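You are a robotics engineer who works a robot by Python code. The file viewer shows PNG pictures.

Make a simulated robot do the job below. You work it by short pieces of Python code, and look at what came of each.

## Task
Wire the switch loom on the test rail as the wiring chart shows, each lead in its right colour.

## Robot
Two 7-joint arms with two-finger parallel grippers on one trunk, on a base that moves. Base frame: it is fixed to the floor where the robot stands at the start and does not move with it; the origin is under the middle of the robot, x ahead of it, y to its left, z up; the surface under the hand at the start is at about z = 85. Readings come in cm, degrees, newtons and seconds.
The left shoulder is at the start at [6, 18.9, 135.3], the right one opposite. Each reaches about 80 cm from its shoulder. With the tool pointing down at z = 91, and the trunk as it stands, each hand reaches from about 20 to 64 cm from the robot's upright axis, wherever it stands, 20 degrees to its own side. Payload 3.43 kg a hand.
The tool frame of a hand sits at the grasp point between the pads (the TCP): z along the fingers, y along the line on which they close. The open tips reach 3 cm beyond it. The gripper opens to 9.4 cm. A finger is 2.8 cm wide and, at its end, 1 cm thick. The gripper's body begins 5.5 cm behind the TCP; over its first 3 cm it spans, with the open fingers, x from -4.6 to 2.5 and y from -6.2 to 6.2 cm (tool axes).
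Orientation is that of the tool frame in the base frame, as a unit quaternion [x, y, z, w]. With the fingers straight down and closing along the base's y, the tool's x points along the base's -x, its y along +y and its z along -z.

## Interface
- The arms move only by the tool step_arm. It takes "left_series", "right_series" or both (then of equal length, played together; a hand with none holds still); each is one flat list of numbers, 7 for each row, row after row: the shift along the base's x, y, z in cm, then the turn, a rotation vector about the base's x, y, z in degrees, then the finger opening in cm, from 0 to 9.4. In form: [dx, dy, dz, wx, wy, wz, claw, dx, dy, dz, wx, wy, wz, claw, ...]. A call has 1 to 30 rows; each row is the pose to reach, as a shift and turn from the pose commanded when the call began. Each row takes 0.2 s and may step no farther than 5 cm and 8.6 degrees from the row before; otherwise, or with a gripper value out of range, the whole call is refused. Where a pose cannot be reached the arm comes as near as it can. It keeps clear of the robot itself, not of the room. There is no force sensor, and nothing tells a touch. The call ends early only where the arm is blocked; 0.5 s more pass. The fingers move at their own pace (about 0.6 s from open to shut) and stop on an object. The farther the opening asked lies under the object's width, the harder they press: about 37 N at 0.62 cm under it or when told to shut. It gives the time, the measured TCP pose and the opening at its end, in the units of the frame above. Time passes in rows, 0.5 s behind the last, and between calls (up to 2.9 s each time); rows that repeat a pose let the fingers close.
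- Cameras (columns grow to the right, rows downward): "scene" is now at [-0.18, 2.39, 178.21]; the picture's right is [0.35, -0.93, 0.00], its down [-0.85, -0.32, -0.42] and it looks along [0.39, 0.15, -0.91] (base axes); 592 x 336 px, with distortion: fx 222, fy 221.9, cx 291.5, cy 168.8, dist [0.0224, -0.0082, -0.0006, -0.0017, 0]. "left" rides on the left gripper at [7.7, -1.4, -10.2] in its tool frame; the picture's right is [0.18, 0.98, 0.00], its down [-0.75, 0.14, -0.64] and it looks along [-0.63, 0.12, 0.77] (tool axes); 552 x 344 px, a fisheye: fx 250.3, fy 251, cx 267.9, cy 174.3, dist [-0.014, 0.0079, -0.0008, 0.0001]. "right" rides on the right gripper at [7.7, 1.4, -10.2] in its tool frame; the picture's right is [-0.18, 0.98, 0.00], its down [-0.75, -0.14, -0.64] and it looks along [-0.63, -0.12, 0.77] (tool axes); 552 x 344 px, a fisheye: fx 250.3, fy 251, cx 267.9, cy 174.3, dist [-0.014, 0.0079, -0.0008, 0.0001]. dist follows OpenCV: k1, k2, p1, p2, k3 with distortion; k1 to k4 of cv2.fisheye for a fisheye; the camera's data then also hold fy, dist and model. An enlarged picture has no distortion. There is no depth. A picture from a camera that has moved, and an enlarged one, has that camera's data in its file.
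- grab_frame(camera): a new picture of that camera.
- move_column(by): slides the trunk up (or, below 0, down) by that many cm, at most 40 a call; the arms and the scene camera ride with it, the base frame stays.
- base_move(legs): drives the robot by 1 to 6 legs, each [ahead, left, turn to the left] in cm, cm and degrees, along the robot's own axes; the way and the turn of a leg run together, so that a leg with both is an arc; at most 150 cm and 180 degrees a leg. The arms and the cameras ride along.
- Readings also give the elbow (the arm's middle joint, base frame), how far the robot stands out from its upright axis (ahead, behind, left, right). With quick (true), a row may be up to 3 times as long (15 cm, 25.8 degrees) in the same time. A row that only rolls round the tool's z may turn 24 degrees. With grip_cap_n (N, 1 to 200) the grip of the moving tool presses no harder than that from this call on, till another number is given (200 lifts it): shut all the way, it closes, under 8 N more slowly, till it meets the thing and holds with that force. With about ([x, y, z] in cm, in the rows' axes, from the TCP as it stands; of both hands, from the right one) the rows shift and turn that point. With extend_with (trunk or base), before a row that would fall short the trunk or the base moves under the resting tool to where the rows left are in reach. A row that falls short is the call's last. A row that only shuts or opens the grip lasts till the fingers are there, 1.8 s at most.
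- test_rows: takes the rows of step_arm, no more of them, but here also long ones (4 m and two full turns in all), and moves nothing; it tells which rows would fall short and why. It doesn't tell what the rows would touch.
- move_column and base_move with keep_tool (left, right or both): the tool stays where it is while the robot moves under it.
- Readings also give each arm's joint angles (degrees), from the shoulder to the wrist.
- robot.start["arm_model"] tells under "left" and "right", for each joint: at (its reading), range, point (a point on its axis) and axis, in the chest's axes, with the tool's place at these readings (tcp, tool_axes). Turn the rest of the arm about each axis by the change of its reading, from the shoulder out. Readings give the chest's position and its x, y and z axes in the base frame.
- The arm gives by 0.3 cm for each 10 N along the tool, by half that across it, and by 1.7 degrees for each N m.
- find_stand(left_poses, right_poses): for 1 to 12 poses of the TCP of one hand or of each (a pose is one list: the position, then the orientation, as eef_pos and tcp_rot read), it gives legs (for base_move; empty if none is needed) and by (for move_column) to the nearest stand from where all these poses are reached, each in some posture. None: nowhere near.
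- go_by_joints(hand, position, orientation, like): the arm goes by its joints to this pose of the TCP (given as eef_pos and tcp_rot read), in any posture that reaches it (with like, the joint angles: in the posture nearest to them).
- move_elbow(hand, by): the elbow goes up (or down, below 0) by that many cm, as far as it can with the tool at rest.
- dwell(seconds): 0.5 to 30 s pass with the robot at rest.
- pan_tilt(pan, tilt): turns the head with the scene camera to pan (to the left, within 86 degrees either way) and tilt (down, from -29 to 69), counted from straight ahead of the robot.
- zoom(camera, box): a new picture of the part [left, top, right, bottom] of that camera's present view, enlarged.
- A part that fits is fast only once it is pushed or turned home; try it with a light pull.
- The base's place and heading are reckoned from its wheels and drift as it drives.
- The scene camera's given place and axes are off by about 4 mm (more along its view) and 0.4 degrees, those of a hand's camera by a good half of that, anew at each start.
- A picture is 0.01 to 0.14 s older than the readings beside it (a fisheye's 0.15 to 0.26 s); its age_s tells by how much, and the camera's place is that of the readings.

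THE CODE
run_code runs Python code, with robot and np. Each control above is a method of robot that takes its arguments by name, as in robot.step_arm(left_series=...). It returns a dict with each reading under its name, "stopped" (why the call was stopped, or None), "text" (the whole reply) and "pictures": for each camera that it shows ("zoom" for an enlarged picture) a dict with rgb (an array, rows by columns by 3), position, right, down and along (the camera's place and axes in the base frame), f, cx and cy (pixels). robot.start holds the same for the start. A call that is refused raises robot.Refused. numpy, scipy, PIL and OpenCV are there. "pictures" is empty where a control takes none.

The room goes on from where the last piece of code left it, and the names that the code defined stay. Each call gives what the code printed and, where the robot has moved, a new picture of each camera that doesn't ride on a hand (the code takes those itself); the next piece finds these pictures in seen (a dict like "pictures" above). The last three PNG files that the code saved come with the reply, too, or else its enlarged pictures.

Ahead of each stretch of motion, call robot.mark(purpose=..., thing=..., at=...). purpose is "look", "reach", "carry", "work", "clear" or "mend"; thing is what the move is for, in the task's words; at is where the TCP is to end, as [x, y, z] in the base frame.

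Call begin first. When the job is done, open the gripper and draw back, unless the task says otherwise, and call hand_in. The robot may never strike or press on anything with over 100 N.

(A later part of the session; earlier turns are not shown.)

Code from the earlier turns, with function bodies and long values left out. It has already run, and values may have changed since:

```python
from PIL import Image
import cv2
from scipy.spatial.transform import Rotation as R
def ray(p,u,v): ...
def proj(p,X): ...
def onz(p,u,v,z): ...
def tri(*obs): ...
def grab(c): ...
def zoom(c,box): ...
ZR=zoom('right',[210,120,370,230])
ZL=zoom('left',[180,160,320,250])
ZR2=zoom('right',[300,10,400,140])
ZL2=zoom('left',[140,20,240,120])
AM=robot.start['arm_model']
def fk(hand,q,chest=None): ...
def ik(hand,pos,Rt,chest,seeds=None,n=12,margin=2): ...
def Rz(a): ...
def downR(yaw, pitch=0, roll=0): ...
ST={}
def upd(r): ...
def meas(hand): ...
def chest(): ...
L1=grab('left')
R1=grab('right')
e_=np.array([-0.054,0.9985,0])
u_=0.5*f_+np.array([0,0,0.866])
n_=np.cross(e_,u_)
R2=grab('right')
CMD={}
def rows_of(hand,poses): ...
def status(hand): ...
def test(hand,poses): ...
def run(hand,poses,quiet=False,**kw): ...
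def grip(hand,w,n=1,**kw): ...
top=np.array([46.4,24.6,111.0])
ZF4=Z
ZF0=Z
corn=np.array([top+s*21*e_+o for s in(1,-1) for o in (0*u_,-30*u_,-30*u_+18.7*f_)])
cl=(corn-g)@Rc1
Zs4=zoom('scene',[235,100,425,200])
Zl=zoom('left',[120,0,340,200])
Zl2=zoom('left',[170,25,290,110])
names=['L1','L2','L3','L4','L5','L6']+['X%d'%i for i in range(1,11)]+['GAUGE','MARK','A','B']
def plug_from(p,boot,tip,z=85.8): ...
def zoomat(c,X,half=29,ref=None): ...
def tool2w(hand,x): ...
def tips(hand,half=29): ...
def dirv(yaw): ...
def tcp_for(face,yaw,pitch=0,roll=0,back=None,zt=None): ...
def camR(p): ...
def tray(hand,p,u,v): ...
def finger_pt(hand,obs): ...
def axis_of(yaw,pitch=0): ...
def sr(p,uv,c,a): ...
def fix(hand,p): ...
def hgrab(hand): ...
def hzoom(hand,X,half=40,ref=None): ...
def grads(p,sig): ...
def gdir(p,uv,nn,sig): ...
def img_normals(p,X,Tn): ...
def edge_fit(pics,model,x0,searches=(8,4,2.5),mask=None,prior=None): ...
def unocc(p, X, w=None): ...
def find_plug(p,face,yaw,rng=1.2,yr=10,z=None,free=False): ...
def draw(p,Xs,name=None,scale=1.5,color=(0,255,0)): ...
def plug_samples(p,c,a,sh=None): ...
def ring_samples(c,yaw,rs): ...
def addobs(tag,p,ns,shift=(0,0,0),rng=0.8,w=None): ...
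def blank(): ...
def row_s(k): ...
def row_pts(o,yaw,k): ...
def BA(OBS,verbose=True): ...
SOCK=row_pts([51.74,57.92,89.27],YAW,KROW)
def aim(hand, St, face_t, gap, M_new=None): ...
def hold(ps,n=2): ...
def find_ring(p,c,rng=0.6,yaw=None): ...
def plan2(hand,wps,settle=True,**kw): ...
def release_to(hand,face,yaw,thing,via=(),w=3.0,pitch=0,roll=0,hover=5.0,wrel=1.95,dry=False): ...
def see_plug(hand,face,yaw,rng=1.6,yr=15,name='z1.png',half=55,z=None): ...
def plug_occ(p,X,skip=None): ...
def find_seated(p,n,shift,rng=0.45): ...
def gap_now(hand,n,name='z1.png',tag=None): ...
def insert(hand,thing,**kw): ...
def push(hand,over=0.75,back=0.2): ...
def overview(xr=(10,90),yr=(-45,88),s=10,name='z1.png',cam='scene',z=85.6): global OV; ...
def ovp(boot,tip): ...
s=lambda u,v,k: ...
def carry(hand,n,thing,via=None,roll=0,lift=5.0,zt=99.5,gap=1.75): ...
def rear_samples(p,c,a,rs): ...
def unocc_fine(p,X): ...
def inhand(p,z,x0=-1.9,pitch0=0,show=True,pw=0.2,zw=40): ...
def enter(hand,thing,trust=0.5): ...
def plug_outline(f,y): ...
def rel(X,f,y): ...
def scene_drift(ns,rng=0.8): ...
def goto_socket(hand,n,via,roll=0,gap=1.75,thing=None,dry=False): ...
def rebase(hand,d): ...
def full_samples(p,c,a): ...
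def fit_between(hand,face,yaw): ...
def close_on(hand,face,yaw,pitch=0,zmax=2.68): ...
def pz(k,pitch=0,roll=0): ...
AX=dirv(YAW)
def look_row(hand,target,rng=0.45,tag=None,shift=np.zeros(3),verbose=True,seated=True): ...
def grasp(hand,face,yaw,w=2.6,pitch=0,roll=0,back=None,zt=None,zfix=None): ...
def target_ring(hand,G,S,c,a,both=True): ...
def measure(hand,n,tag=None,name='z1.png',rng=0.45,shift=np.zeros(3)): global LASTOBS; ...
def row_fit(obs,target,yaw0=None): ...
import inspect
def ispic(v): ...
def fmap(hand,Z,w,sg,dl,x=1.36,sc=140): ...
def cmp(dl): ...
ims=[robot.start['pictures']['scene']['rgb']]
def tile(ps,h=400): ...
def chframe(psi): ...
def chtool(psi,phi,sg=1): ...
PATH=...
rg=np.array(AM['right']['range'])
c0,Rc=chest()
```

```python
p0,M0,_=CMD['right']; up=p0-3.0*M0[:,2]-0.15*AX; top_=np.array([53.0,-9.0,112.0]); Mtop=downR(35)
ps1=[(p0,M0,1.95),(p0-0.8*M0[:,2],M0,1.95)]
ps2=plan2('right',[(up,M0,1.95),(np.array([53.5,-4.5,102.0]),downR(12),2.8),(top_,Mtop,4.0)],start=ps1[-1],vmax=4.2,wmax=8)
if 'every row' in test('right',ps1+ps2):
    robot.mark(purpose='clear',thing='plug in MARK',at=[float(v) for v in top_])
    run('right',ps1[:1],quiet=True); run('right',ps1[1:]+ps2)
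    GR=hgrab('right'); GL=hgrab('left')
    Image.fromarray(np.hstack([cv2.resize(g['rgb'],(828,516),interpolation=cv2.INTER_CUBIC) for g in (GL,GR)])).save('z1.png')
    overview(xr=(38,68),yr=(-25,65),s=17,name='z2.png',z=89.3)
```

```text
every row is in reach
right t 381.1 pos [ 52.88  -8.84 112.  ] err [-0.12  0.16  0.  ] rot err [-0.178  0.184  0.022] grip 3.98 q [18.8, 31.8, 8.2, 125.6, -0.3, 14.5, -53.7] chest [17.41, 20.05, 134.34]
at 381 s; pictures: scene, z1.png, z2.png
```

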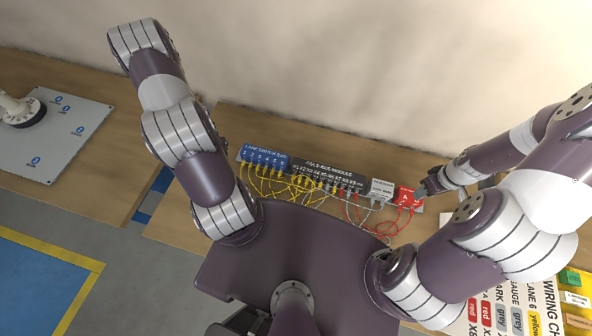

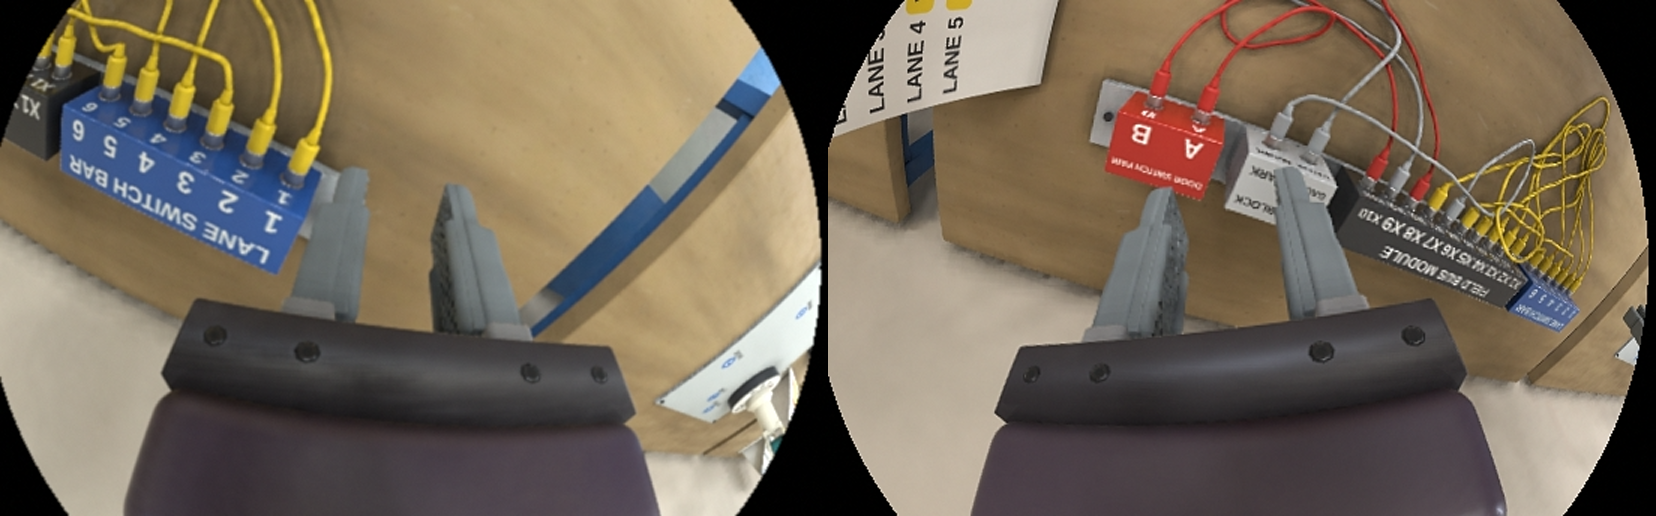

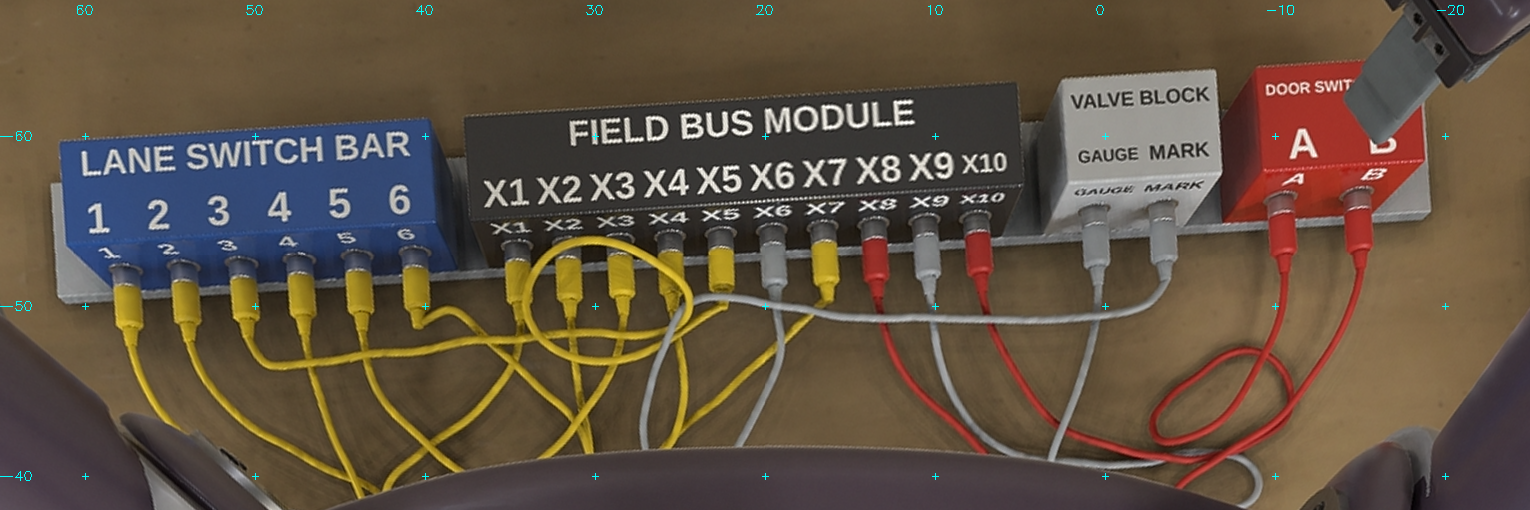

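```python
def check_all(tag=''):
    S0=grab('scene'); out={}; ims=[]
    for n in names:
        Z=zoomat('scene',SOCK[n]-1.5*AX,20,S0)
        # top-down crop in the row's frame
        sc=45; a=np.arange(1.6,-5.6,-1/sc); b=np.arange(1.55,-1.55,-1/sc); A_,B_=np.meshgrid(a,b,indexing='ij')
        side=np.array([-AX[1],AX[0],0]); X=SOCK[n]+A_.reshape(-1,1)*AX+B_.reshape(-1,1)*side
        uv=proj(Z,X).astype(np.float32).reshape(*A_.shape,2); im=cv2.remap(Z['rgb'],uv[...,0],uv[...,1],cv2.INTER_CUBIC)
        im=np.clip(im.astype(float)*1.35,0,255).astype(np.uint8).copy()
        cv2.putText(im,n,(4,318),cv2.FONT_HERSHEY_SIMPLEX,0.6,(0,255,255),2); ims.append(im)
    Image.fromarray(np.vstack([np.hstack(ims[:10]),np.hstack(ims[10:])])).save('chk%s.png'%tag)
print(names); check_all('1')
```

```text
['L1', 'L2', 'L3', 'L4', 'L5', 'L6', 'X1', 'X2', 'X3', 'X4', 'X5', 'X6', 'X7', 'X8', 'X9', 'X10', 'GAUGE', 'MARK', 'A', 'B']
at 381 s; pictures: chk1.png
```

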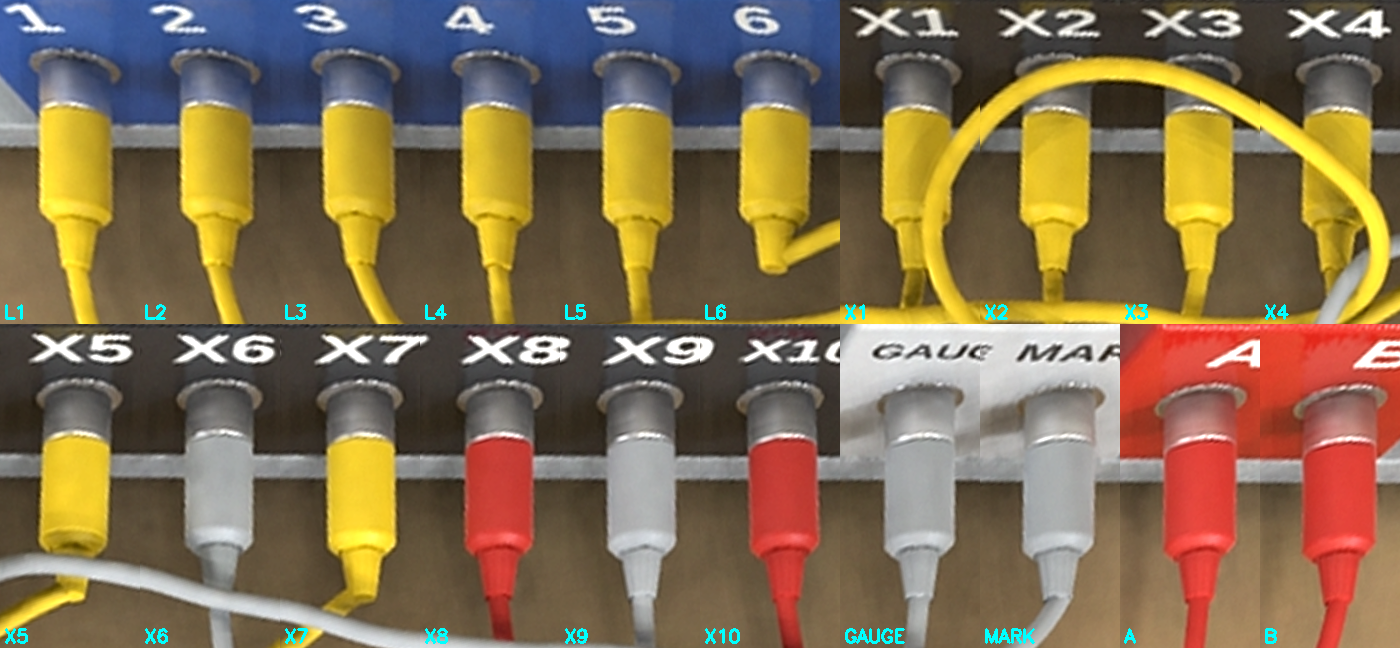

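```python
S0=grab('scene')
Zc=zoom('scene',[430,190,590,335]); Image.fromarray(Zc['rgb']).resize((Zc['rgb'].shape[1]*2,Zc['rgb'].shape[0]*2)).save('z1.png'); print(Zc['rgb'].shape)
print('bottom corner by right cam',onz(GR,141.3,56.7,85.1), 'edge',onz(GR,152,2,85.1))
q0=np.array(ST['right_joint angles']); ch=chest(); p0=meas('right')[0]
Mg=chtool(-86.3,33)
for P in [np.array([43.9,-47.0,119.5]),np.array([47,-45.,120]),np.array([52,-38.5,122])]:
    sol=ik('right',P,Mg,ch,seeds=[np.array([75,50,20,50,-145,-80,-85.])],n=0)
    if not sol: print(P,'no'); continue
    q1=sol[0]; print(P,q1.round(0))
    for t in np.linspace(0,1,11):
        p,Rt,pts=fk('right',q0+t*(q1-q0),ch); d=(P-p0)/np.linalg.norm(P-p0); e=(p-p0)-((p-p0)@d)*d
        tip=p+3*Rt[:,2]; cam=p+Rt@[9.5,1.4,-10.2]
        print('  %.1f'%t,'tip',tip.round(1),'cam',cam.round(1),'wrist',pts[5].round(0),'dev %.1f'%np.linalg.norm(e))
```

```text
(335, 592, 3)
bottom corner by right cam [ 59.937 -27.416  85.1  ] edge [ 50.969 -28.09   85.1  ]
[ 43.9 -47.  119.5] [  80.   72.    4.   31. -144.  -97.  -79.]
  0.0 tip [ 52.8  -9.1 108.9] cam [ 44.3 -13.5 122.2] wrist [ 53.  -9. 132.] dev 0.1
  0.1 tip [ 61.3 -17.1 109.6] cam [ 50.5 -21.2 121.1] wrist [ 55. -14. 132.] dev 9.3
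  0.2 tip [ 68.4 -24.5 112.2] cam [ 56.  -29.  121.8] wrist [ 57. -19. 132.] dev 17.1
  0.3 tip [ 73.4 -30.6 115.8] cam [ 60.3 -36.  123.9] wrist [ 57. -25. 132.] dev 23.0
  0.4 tip [ 76.1 -35.3 119.6] cam [ 63.1 -42.  126.9] wrist [ 57. -31. 132.] dev 26.6
  0.5 tip [ 76.3 -38.5 122.5] cam [ 64.3 -46.6 129.9] wrist [ 55. -36. 132.] dev 27.8
  0.6 tip [ 74.2 -40.6 123.8] cam [ 63.7 -49.8 132.3] wrist [ 52. -42. 132.] dev 26.5
  0.7 tip [ 69.9 -42.2 123.5] cam [ 61.6 -52.  133.6] wrist [ 49. -46. 133.] dev 22.8
  0.8 tip [ 63.5 -43.5 121.8] cam [ 58.1 -53.4 133.6] wrist [ 44. -51. 133.] dev 16.9
  0.9 tip [ 55.3 -44.7 119.5] cam [ 53.1 -54.3 132.5] wrist [ 39. -54. 134.] dev 9.1
  1.0 tip [ 45.4 -45.6 117.3] cam [ 46.8 -54.9 130.7] wrist [ 33. -56. 134.] dev 0.0
[ 47. -45. 120.] [  77.   64.   11.   38. -143.  -91.  -79.]
  0.0 tip [ 52.8  -9.1 108.9] cam [ 44.3 -13.5 122.2] wrist [ 53.  -9. 132.] dev 0.1
  0.1 tip [ 60.7 -16.6 109.6] cam [ 50.  -20.8 121.2] wrist [ 55. -14. 132.] dev 8.2
  0.2 tip [ 67.4 -23.4 111.9] cam [ 55.3 -28.1 121.8] wrist [ 56. -18. 132.] dev 15.2
  0.3 tip [ 72.3 -29.1 115.2] cam [ 59.6 -34.7 123.8] wrist [ 57. -24. 132.] dev 20.4
  0.4 tip [ 75.2 -33.3 118.7] cam [ 62.6 -40.2 126.5] wrist [ 56. -29. 132.] dev 23.8
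  0.5 tip [ 75.8 -36.3 121.5] cam [ 64.1 -44.5 129.4] wrist [ 55. -34. 132.] dev 25.0
  0.6 tip [ 74.3 -38.4 123. ] cam [ 64.1 -47.6 131.8] wrist [ 53. -39. 133.] dev 24.0
  0.7 tip [ 70.7 -39.8 123. ] cam [ 62.6 -49.7 133.3] wrist [ 50. -44. 133.] dev 20.8
  0.8 tip [ 65.  -41.1 121.7] cam [ 59.7 -51.1 133.5] wrist [ 46. -48. 134.] dev 15.5
  0.9 tip [ 57.6 -42.4 119.7] cam [ 55.5 -52.1 132.7] wrist [ 41. -52. 134.] dev 8.5
  1.0 tip [ 48.5 -43.6 117.8] cam [ 49.9 -52.9 131.2] wrist [ 36. -54. 135.] dev 0.0
[ 52.  -38.5 122. ] [  70.   46.   22.   55. -139.  -80.  -80.]
  0.0 tip [ 52.8  -9.1 108.9] cam [ 44.3 -13.5 122.2] wrist [ 53.  -9. 132.] dev 0.2
  0.1 tip [ 59.2 -15.5 109.6] cam [ 49.  -20.  121.5] wrist [ 54. -13. 132.] dev 6.1
  0.2 tip [ 64.9 -21.2 111.6] cam [ 53.6 -26.2 122.2] wrist [ 55. -17. 133.] dev 11.2
  0.3 tip [ 69.4 -25.7 114.4] cam [ 57.6 -31.7 124. ] wrist [ 56. -21. 133.] dev 15.2
  0.4 tip [ 72.4 -29.1 117.4] cam [ 60.7 -36.3 126.4] wrist [ 55. -25. 133.] dev 17.9
  0.5 tip [ 73.6 -31.5 120.1] cam [ 62.8 -39.8 129.1] wrist [ 54. -29. 134.] dev 19.1
  0.6 tip [ 73.1 -33.  121.9] cam [ 63.7 -42.3 131.5] wrist [ 53. -34. 134.] dev 18.6
  0.7 tip [ 70.7 -34.  122.5] cam [ 63.4 -43.9 133.2] wrist [ 51. -38. 135.] dev 16.4
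  0.8 tip [ 66.6 -34.9 122.1] cam [ 61.8 -45.  134. ] wrist [ 48. -41. 135.] dev 12.5
  0.9 tip [ 60.8 -35.9 121.1] cam [ 59.  -45.7 134. ] wrist [ 45. -45. 136.] dev 6.9
  1.0 tip [ 53.5 -37.1 119.8] cam [ 54.9 -46.4 133.2] wrist [ 41. -48. 137.] dev 0.0
at 381 s; pictures: z1.png
```

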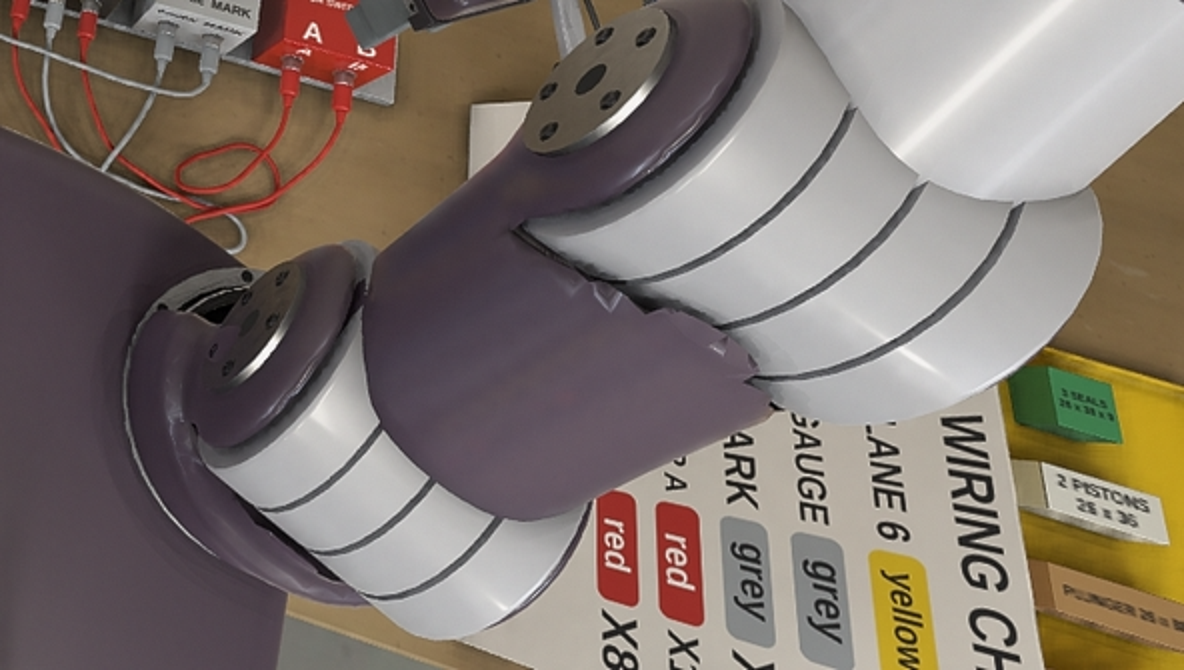

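```python
P=np.array([52,-38.5,122.]); q1=ik('right',P,Mg,chest(),seeds=[np.array([70,46,22,55,-139,-80,-80.])],n=0)[0]
robot.mark(purpose='reach',thing='wiring chart stand, to put it back',at=[39.6,-43.0,110.4])
r=upd(robot.go_by_joints(hand='right',position=[float(v) for v in P],orientation=[float(v) for v in R.from_matrix(Mg).as_quat()],like=[float(v) for v in q1]))
print(r['stopped']); CMD['right']=(P.copy(),Mg,4.0); status('right')
GR=hgrab('right'); S0=grab('scene')
Image.fromarray(cv2.resize(GR['rgb'],(1104,688),interpolation=cv2.INTER_CUBIC)).save('z1.png')
Zc=zoom('scene',[420,190,590,335]); Image.fromarray(Zc['rgb']).resize((Zc['rgb'].shape[1]*2,Zc['rgb'].shape[0]*2)).save('z2.png')
```

```text
None
right t 384.2 pos [ 51.98 -38.66 122.06] err [-0.02 -0.16  0.06] rot err [ 0.168  0.162 -0.083] grip 3.98 q [69.7, 49.4, 11.4, 61.3, -139.3, -79.9, -79.9] chest [17.4, 20.01, 133.44]
at 384 s; pictures: scene, z1.png, z2.png
```

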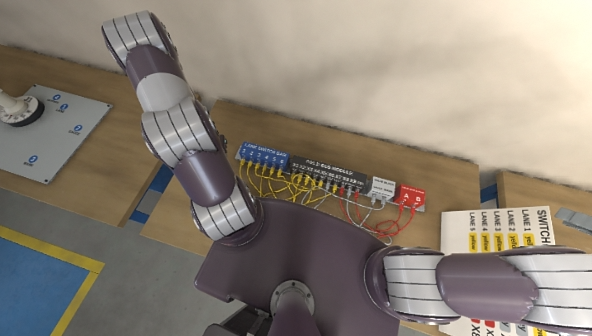

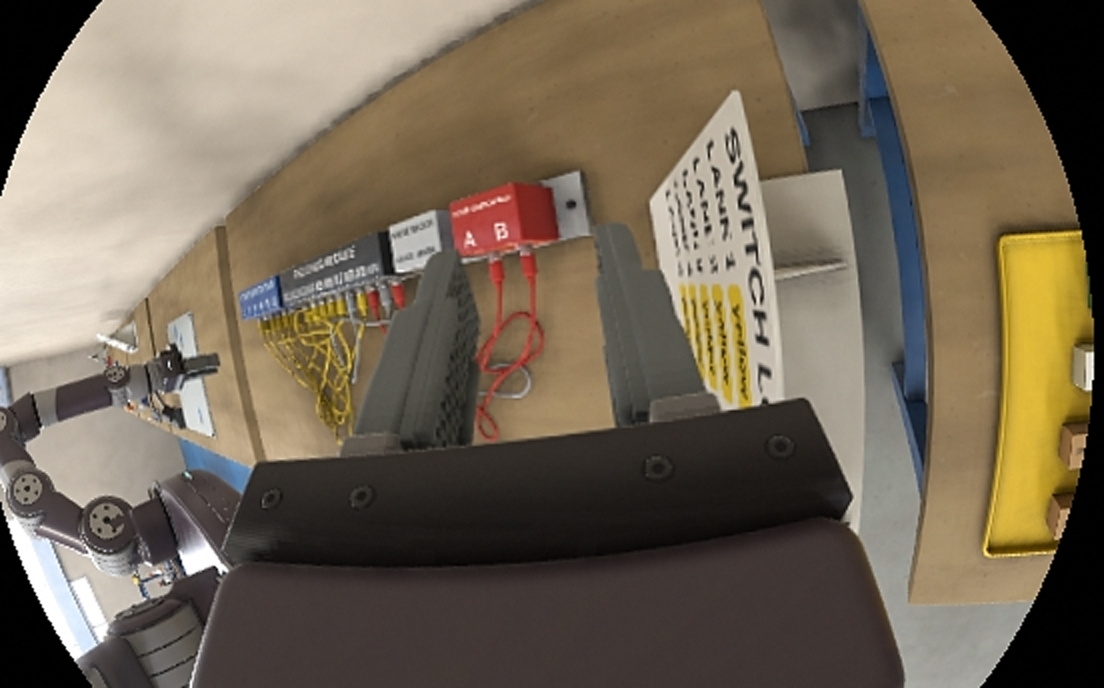

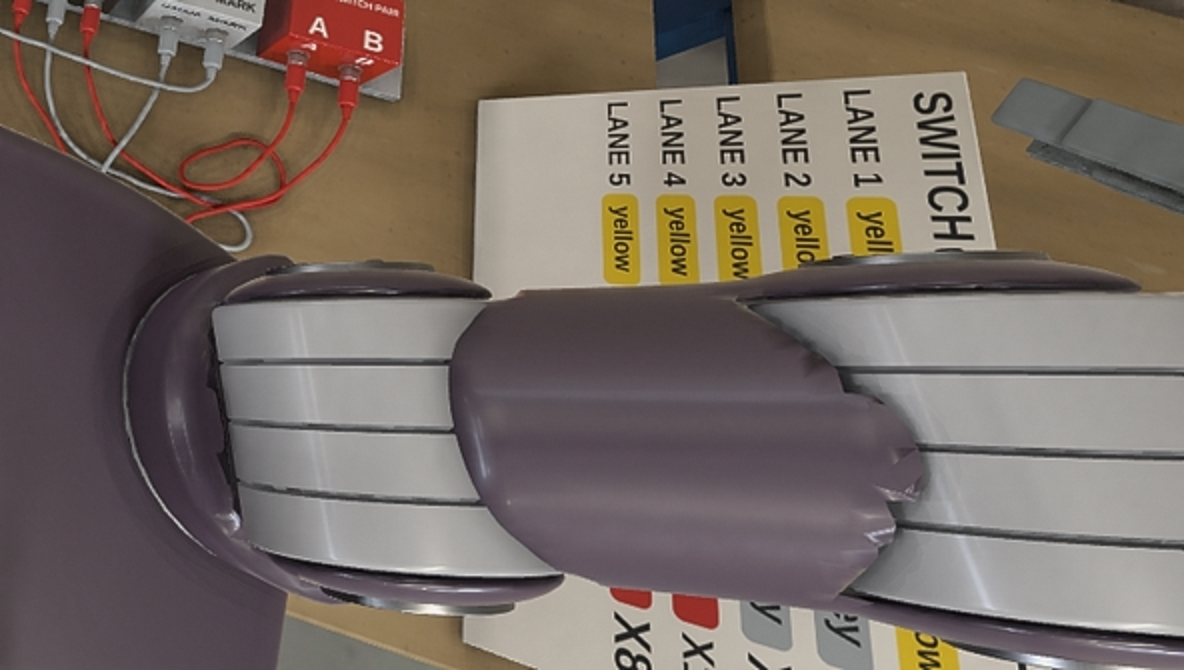

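```python
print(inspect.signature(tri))
def tri2(obs):
    A=np.zeros((3,3));b=np.zeros(3)
    for p,uv in obs:
        o,d=ray(p,*uv); Mx=np.eye(3)-np.outer(d,d); A+=Mx;b+=Mx@o
    X=np.linalg.solve(A,b); return X,[np.round(proj(p,X)-uv,1) for p,uv in obs]
print('top corner',tri2([(GR,s(735,90,2)),(Zc,s(965,72,2))]))
print('bottom corner',tri2([(GR,s(650,200,2)),(Zc,s(479,101,2))]))
print('near bottom',onz(Zc,*s(464,645,2),85.1),'far bottom',onz(Zc,*s(479,101,2),85.1))
print('foot rear far corner',onz(GR,*s(842,170,2),85.1),'edge',onz(GR,*s(862,480,2),85.1))
for uv in [(739,92),(765,230),(783,395)]: print('top edge',onz(GR,*s(*uv,2),111))
# original corners from the start picture
Ss=robot.start['pictures']['scene']
for uv,z in [((460,207),111),((673,262),111),((460,333),85.1),((639,386),85.1)]: print('orig',onz(Ss,*s(*uv,2),z))
```

```text
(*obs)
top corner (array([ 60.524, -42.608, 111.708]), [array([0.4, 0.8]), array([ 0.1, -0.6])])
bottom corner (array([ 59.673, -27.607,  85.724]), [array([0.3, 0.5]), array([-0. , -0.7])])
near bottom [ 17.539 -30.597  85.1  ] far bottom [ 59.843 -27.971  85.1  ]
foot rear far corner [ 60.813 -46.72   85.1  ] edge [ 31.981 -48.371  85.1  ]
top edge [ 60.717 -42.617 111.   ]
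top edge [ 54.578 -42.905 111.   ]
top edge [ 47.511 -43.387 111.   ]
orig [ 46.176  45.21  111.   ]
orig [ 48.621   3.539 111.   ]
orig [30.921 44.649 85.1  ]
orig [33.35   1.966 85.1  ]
at 384 s; pictures: none, as the robot has not moved
```

```python
ZRf=fix('right',ZR); ZLf=fix('left',ZL); ZR2f=fix('right',ZR2); ZL2f=fix('left',ZL2)
for n,uv in {'B':(142,260),'A':(213,246),'MARK':(328,223),'GAUGE':(396,209)}.items(): print(n,onz(ZRf,*uv,89.27)-SOCK[n])
for n,uv in {'L5':(667-552,268),'L4':(729-552,273),'L3':(790-552,279),'L2':(850-552,284),'L1':(909-552,288)}.items(): print(n,onz(ZLf,*uv,89.27)-SOCK[n])
print('rear right',onz(ZRf,426,118,85.0),onz(ZR2f,177,512,85.0),'front right',onz(ZR2f,157,172,85.1))
print('rear left',onz(ZLf,705-552,184,85.0),'front left',onz(ZL2f,993-552,466,85.1))
for n in ('L4','L5','L6','X1','X5','X10','GAUGE'): print(n,SOCK[n],'boot end',(SOCK[n]-4.5*AX).round(2))
```

```text
B [-0.172 -0.04   0.   ]
A [-0.146 -0.042  0.   ]
MARK [-0.132 -0.018  0.   ]
GAUGE [-0.152 -0.01   0.   ]
L5 [-0.167  0.002  0.   ]
L4 [-0.175  0.023  0.   ]
L3 [-0.093  0.032  0.   ]
L2 [-0.084  0.014  0.   ]
L1 [-0.15  -0.043  0.   ]
rear right [52.443  3.537 85.   ] [52.437  3.561 85.   ] front right [33.264  2.649 85.1  ]
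rear left [50.028 45.417 85.   ] front left [30.996 44.42  85.1  ]
L4 [52.686 47.546 89.27 ] boot end [48.2  47.25 89.27]
L5 [52.911 44.156 89.27 ] boot end [48.42 43.86 89.27]
L6 [53.135 40.766 89.27 ] boot end [48.64 40.47 89.27]
X1 [53.531 34.784 89.27 ] boot end [49.04 34.49 89.27]
X5 [54.323 22.82  89.27 ] boot end [49.83 22.53 89.27]
X10 [55.313  7.864 89.27 ] boot end [50.82  7.57 89.27]
GAUGE [55.775  0.885 89.27 ] boot end [51.28  0.59 89.27]
at 384 s; pictures: none, as the robot has not moved
```

```python
psiP=-86.5; e,u,n=chframe(psiP); Mg=chtool(psiP,33)
Tp=np.array([39.65,-43.8,111.2]); gP=Tp-0.6*u; pre=gP+5.5*u+3*e
ps=plan2('right',[(np.array([47.0,-44.5,119.5]),Mg,4.0),(pre,Mg,4.0)],vmax=3.5)
if 'every row' in test('right',ps+[(gP,Mg,3.0)]):
    robot.mark(purpose='reach',thing='wiring chart stand, to put it back',at=[float(v) for v in gP])
    run('right',ps)
    GR=hgrab('right'); Z=hzoom('right',Tp+2*e,70,GR)
    X=np.array([Tp+t*e for t in np.arange(-10,22,1.0)])
    Image.fromarray(np.hstack([cv2.resize(GR['rgb'],(883,550),interpolation=cv2.INTER_CUBIC),draw(Z,[X],scale=1)[:550]])).save('z1.png')
```

```text
every row is in reach
right t 386.8 pos [ 42.77 -46.04 115.54] err [-0.024  0.022  0.097] rot err [0.168 0.161 0.117] grip 3.98 q [80.9, 71.9, 3.9, 39.8, -144.5, -91.1, -83.6] chest [17.4, 19.89, 133.52]
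at 387 s; pictures: scene, z1.png
```

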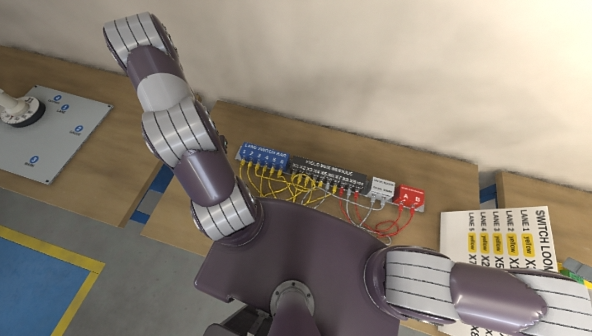

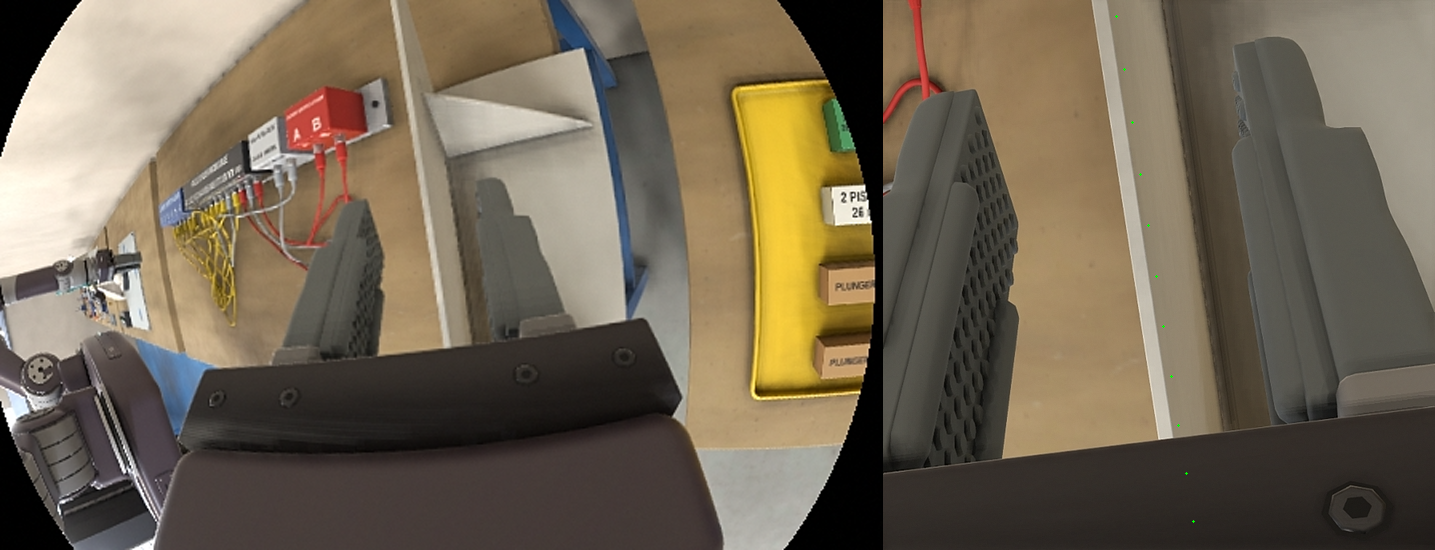

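```python
gP=Tp-0.6*u-0.3*n
ps=plan2('right',[(gP+2.5*u+1.3*e,Mg,3.2),(gP,Mg,2.6)],vmax=2.6)
if run('right',ps):
    grip('right',0.0,grip_cap_n=40)
    GR=hgrab('right'); S0=grab('scene')
    Image.fromarray(cv2.resize(GR['rgb'],(1104,688),interpolation=cv2.INTER_CUBIC)).save('z1.png')
```

```text
right t 388.6 pos [ 39.57 -43.28 110.75] err [-0.046 -0.039 -0.08 ] rot err [-0.015 -0.211  0.211] grip 2.64 q [83.8, 65.3, 12.8, 50.8, -145.2, -81.4, -93.5] chest [17.39, 19.89, 133.52]
right t 389.2 pos [ 39.59 -43.31 110.7 ] err [-0.026 -0.069 -0.13 ] rot err [-0.055 -0.041 -0.003] grip 0.72 q [83.8, 65.4, 12.8, 50.8, -145.2, -81.3, -93.4] chest [17.39, 19.85, 133.52]
at 389 s; pictures: scene, z1.png
```

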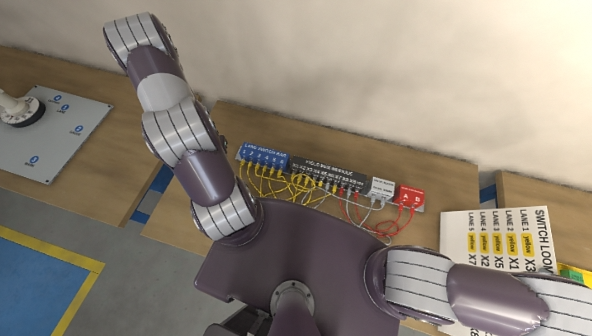

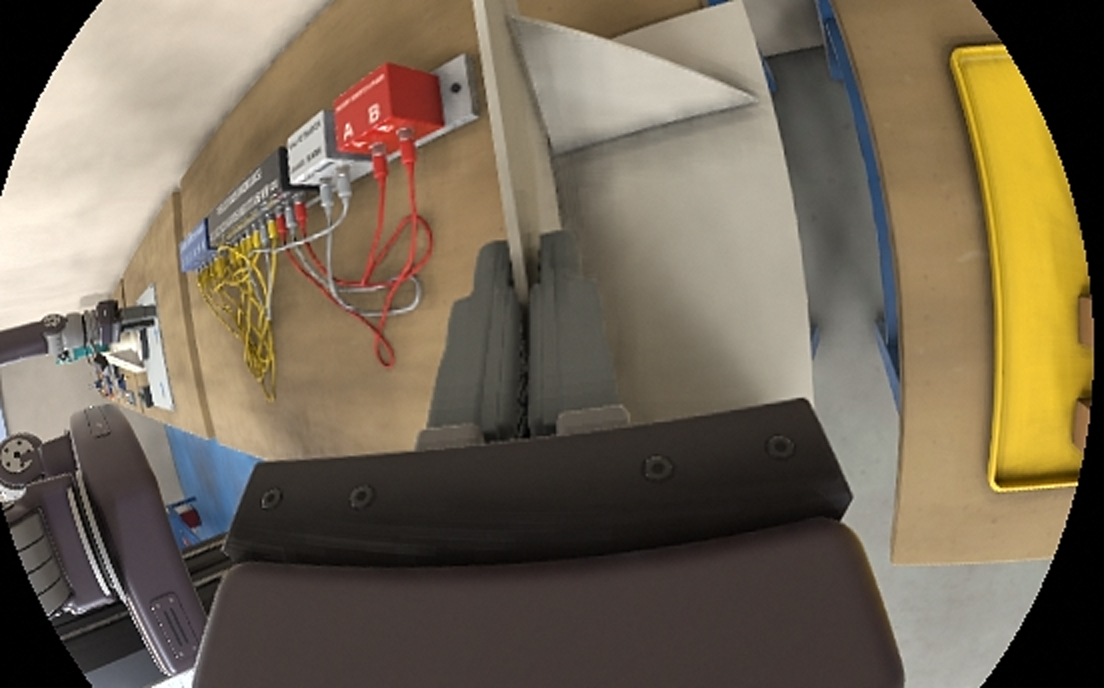

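```python
rear=[onz(GR,*s(*uv,2),85.1) for uv in [(742,2),(790,200),(812,390)]]; print(np.round(rear,2))
GR0=GR; pg,Mgc,_=CMD['right']; pgm=meas('right')[0]
RC_P=np.array([60.8,rear[0][1],85.0]); print(rear[0])
RC_P=np.array([rear[0][0],rear[0][1],85.0])
dpsi=3.2-psiP; Q=Rz(dpsi); SH=3.0
RC_T=np.array([50.17,45.43,85.0])-SH*dirv(3.2)
gT=RC_T+Q@(pg-RC_P); MT=Q@Mgc; print('target TCP',gT)
wp=[(pg+[0,0,4],Mgc),(pg+[0.5,1.5,10.5],Rz(2)@Mgc),(np.array([44,-30,122.3]),Rz(20)@Mgc),(np.array([47,-14,122.3]),Rz(43)@Mgc),(np.array([46,3,122.]),Rz(66)@Mgc),(np.array([43.3,17.5,121]),Rz(85)@Mgc),(gT+[0,0,8.5],MT)]
ps=plan2('right',wp,vmax=3.4,wmax=5.5); print(len(ps))
if 'every row' in test('right',ps) and 'every row' in test('right',ps+[(gT+[0,0,4],MT,0),(gT,MT,0)]):
    robot.mark(purpose='carry',thing='wiring chart stand back to its place',at=[float(v) for v in gT])
    run('right',ps)
    GR=hgrab('right'); GL=hgrab('left')
    Image.fromarray(cv2.resize(GR['rgb'],(1104,688),interpolation=cv2.INTER_CUBIC)).save('z1.png')
    Image.fromarray(cv2.resize(GL['rgb'],(1104,688),interpolation=cv2.INTER_CUBIC)).save('z2.png')
```

```text
[[ 60.63 -46.45  85.1 ]
 [ 44.98 -47.24  85.1 ]
 [ 31.6  -48.17  85.1 ]]
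[ 60.625 -46.447  85.1  ]
target TCP [ 43.859  24.27  110.83 ]
27
every row is in reach
every row is in reach
right t 395.6 pos [ 43.93  24.3  119.33] err [ 0.071  0.03  -0.   ] rot err [0.038 0.15  0.152] grip 0.72 q [-22.5, 11.9, 36.3, 106.4, -127.9, -55.9, -104.0] chest [17.35, 20.23, 133.56]
at 396 s; pictures: scene, z1.png, z2.png
```

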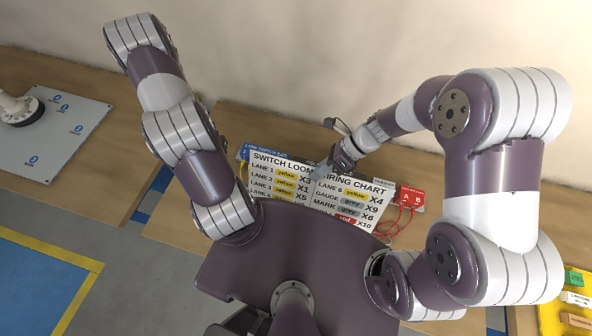

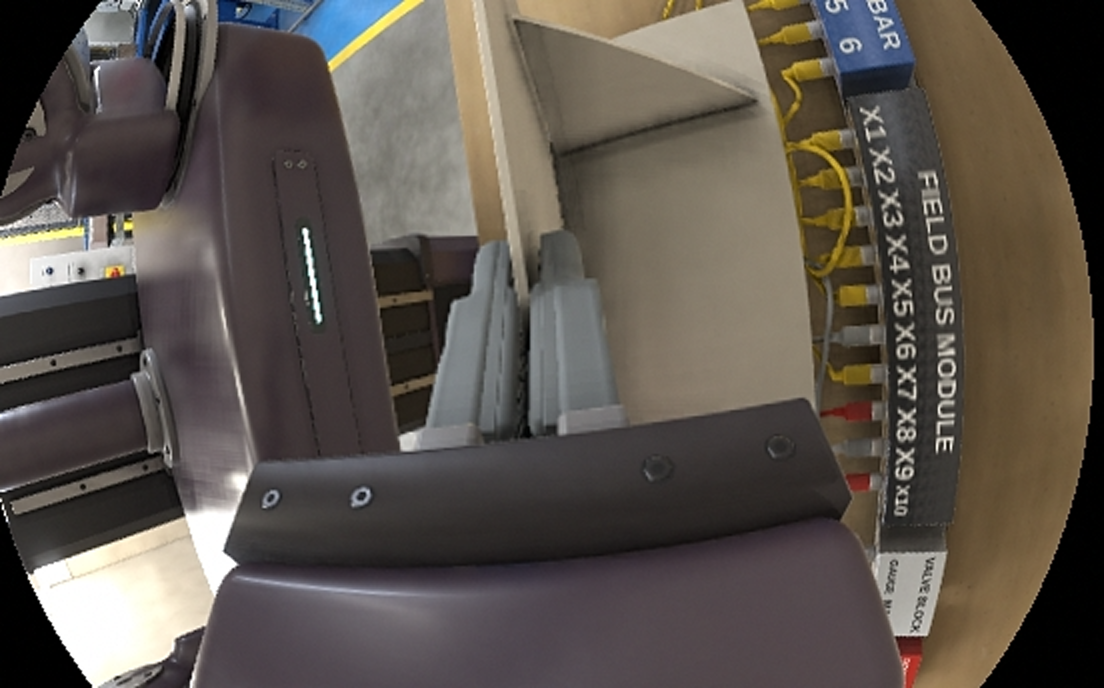

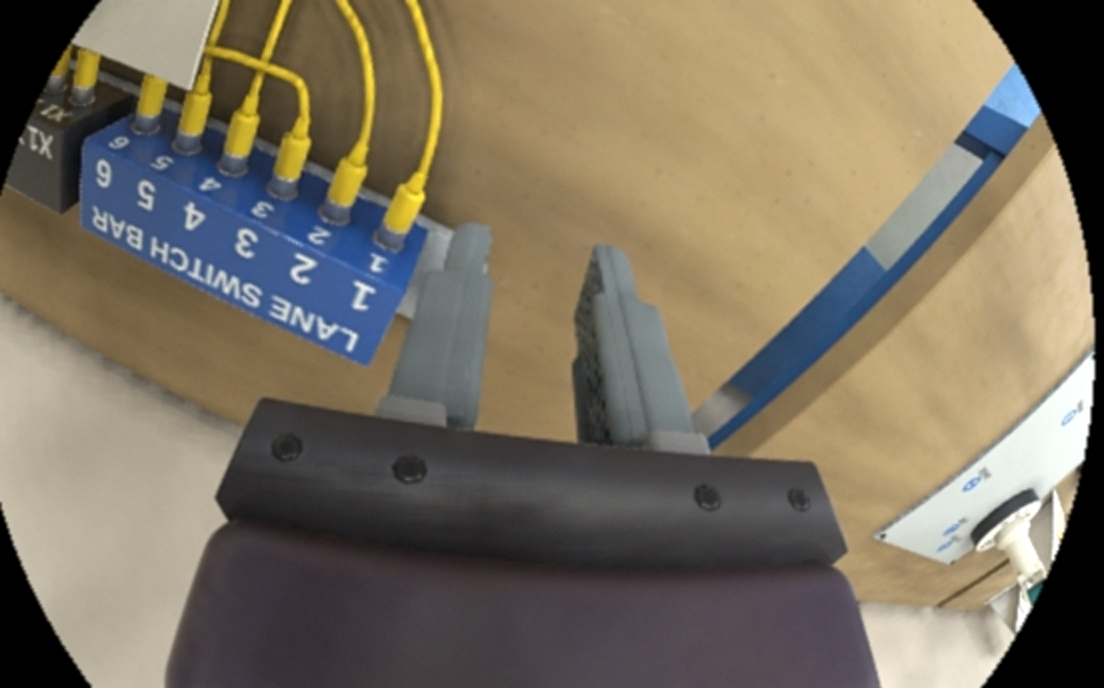

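```python
print('corner',tri2([(GL,s(191,90,2)),(GR,s(742,2,2))]))
zf=85.1+8.6
print('left cam corner',onz(GL,*s(191,90,2),zf),onz(GL,*s(77,47,2),zf))
print('right cam edge',[onz(GR,*s(*uv,2),zf).round(2) for uv in [(742,2),(790,200),(812,390)]])
print('boots by right cam: X8',onz(GR,*s(826,412,2),89.3),(SOCK['X8']-4.5*AX),'X7',onz(GR,*s(831,373,2),89.3),SOCK['X7']-4.5*AX,'L6',onz(GR,*s(783,74,2),89.3),SOCK['L6']-4.5*AX)
print('boots by left cam: L3',onz(GL,*s(303,123,2),89.3),SOCK['L3']-4.5*AX,'L5',onz(GL,*s(204,74,2),89.3),SOCK['L5']-4.5*AX)
Z=hzoom('right',np.array([50,28,89.]),75,GR); Image.fromarray(Z['rgb']).resize((900,900)).save('z1.png')
```

```text
corner (array([47.394, 45.759, 93.571]), [array([-0.1, -2.9]), array([ 1.2, -1.1])])
left cam corner [47.582 45.941 93.7  ] [48.227 37.782 93.7  ]
right cam edge [array([47.18, 45.53, 93.7 ]), array([47.89, 29.88, 93.7 ]), array([48.76, 16.5 , 93.7 ])]
boots by right cam: X8 [49.653 13.534 89.3  ] [50.427 13.552 89.27 ] X7 [49.998 16.741 89.3  ] [50.229 16.543 89.27 ] L6 [48.608 40.655 89.3  ] [48.645 40.472 89.27 ]
boots by left cam: L3 [48.555 50.611 89.3  ] [47.971 50.642 89.27 ] L5 [48.664 43.878 89.3  ] [48.42  43.862 89.27 ]
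at 396 s; pictures: z1.png
```

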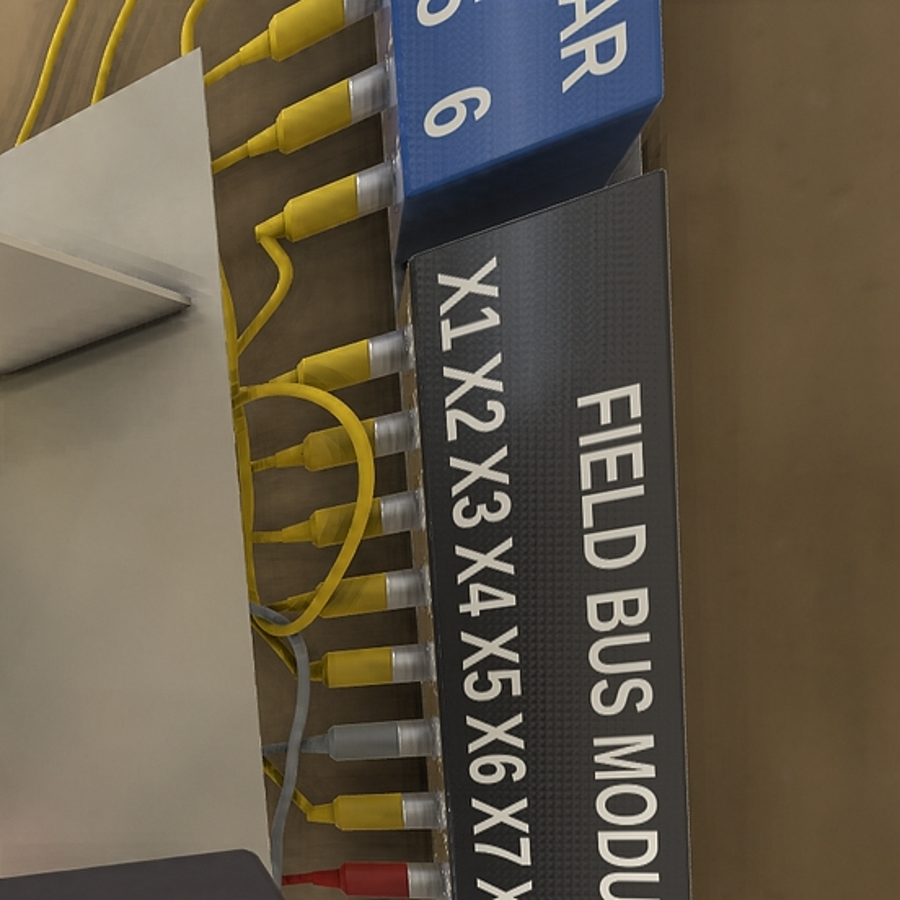

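```python
d0=dirv(3.2)
ps=plan2('right',[(gT-0.5*d0+[0,0,5.2],MT),(gT-0.45*d0+[0,0,2.2],MT)],vmax=1.3)
run('right',ps)
GR=hgrab('right'); GL=hgrab('left')
Z=hzoom('right',np.array([50,28,89.]),85,GR)
Zl_=hzoom('left',np.array([47,45,88.]),60,GL)
Image.fromarray(np.hstack([cv2.resize(Z['rgb'],(750,750),interpolation=cv2.INTER_CUBIC),cv2.resize(Zl_['rgb'],(750,750),interpolation=cv2.INTER_CUBIC)])).save('z1.png')
Image.fromarray(cv2.resize(GR['rgb'],(1104,688),interpolation=cv2.INTER_CUBIC)).save('z2.png')
```

```text
right t 397.7 pos [ 43.27  24.18 113.18] err [-0.139 -0.065  0.15 ] rot err [0.034 0.722 0.317] grip 0.72 q [-22.5, 19.7, 42.1, 102.0, -122.5, -51.0, -113.0] chest [17.22, 20.27, 133.58]
at 398 s; pictures: scene, z1.png, z2.png
```

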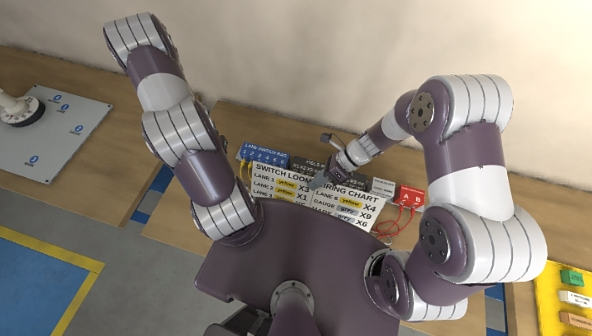

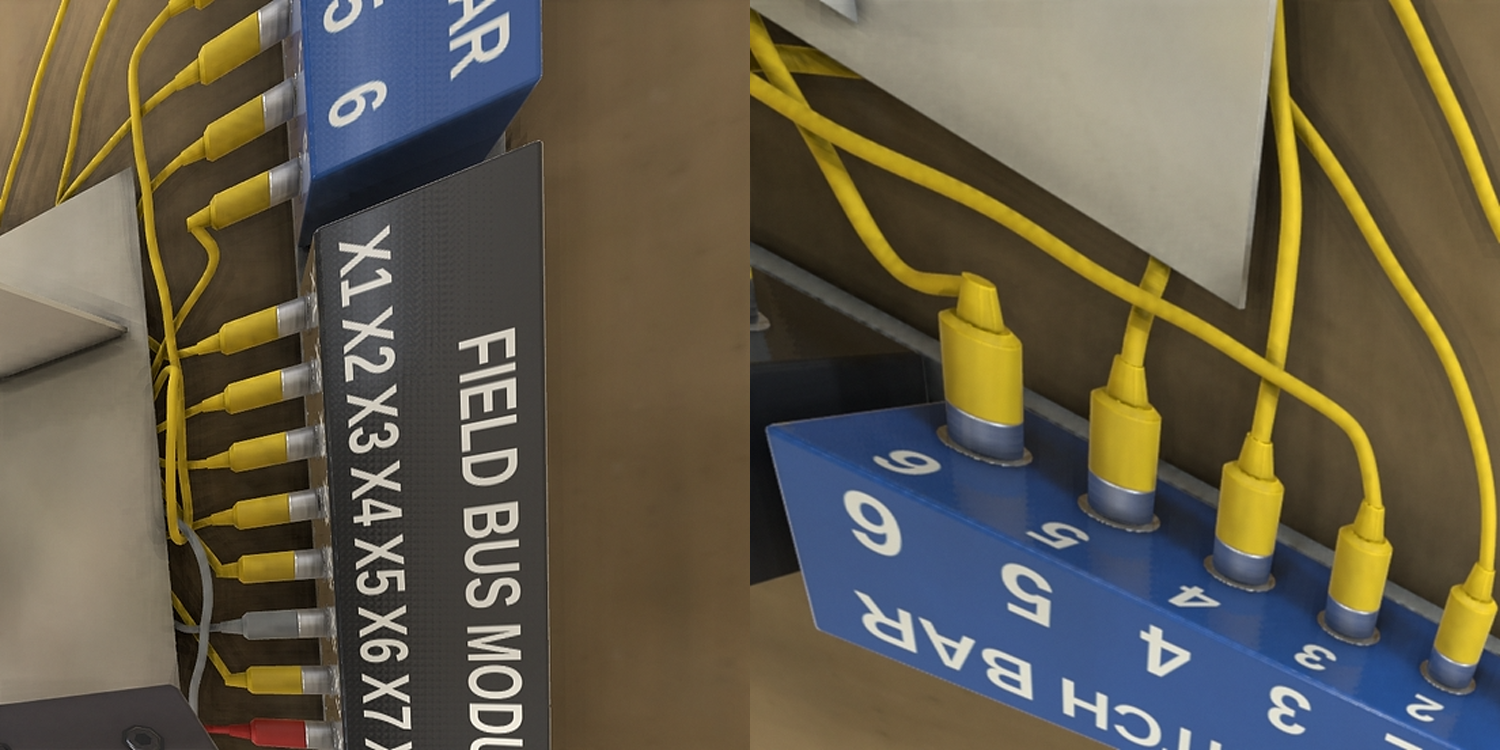

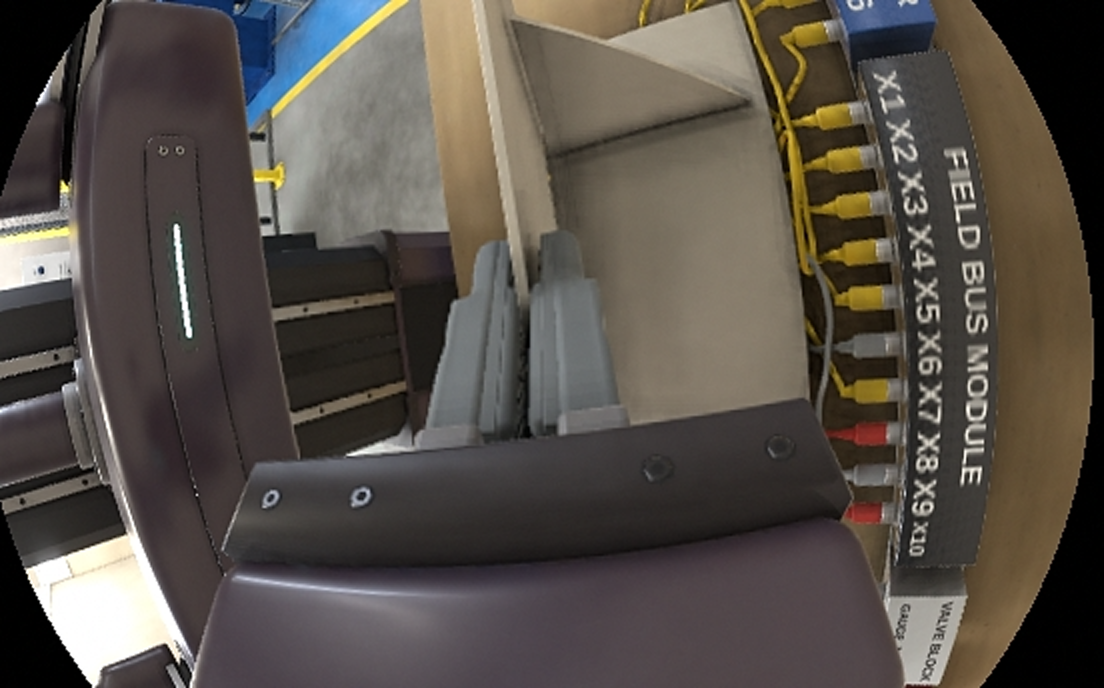

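```python
ps=plan2('right',[(gT+0.6*d0+[0,0,1.2],MT)],vmax=0.7)
run('right',ps)
GR=hgrab('right'); GL=hgrab('left')
Z=hzoom('right',np.array([50,28,89.]),85,GR)
Zl_=hzoom('left',np.array([47,45,88.]),60,GL)
Image.fromarray(np.hstack([cv2.resize(Z['rgb'],(750,750),interpolation=cv2.INTER_CUBIC),cv2.resize(Zl_['rgb'],(750,750),interpolation=cv2.INTER_CUBIC)])).save('z1.png')
Image.fromarray(cv2.resize(GR['rgb'],(1104,688),interpolation=cv2.INTER_CUBIC)).save('z2.png')
```

```text
right t 398.9 pos [ 44.24  24.22 112.39] err [-0.218 -0.083  0.36 ] rot err [0.017 1.301 0.138] grip 0.75 q [-21.8, 22.8, 41.7, 99.2, -123.3, -51.8, -112.5] chest [17.2, 20.29, 133.58]
at 399 s; pictures: scene, z1.png, z2.png
```

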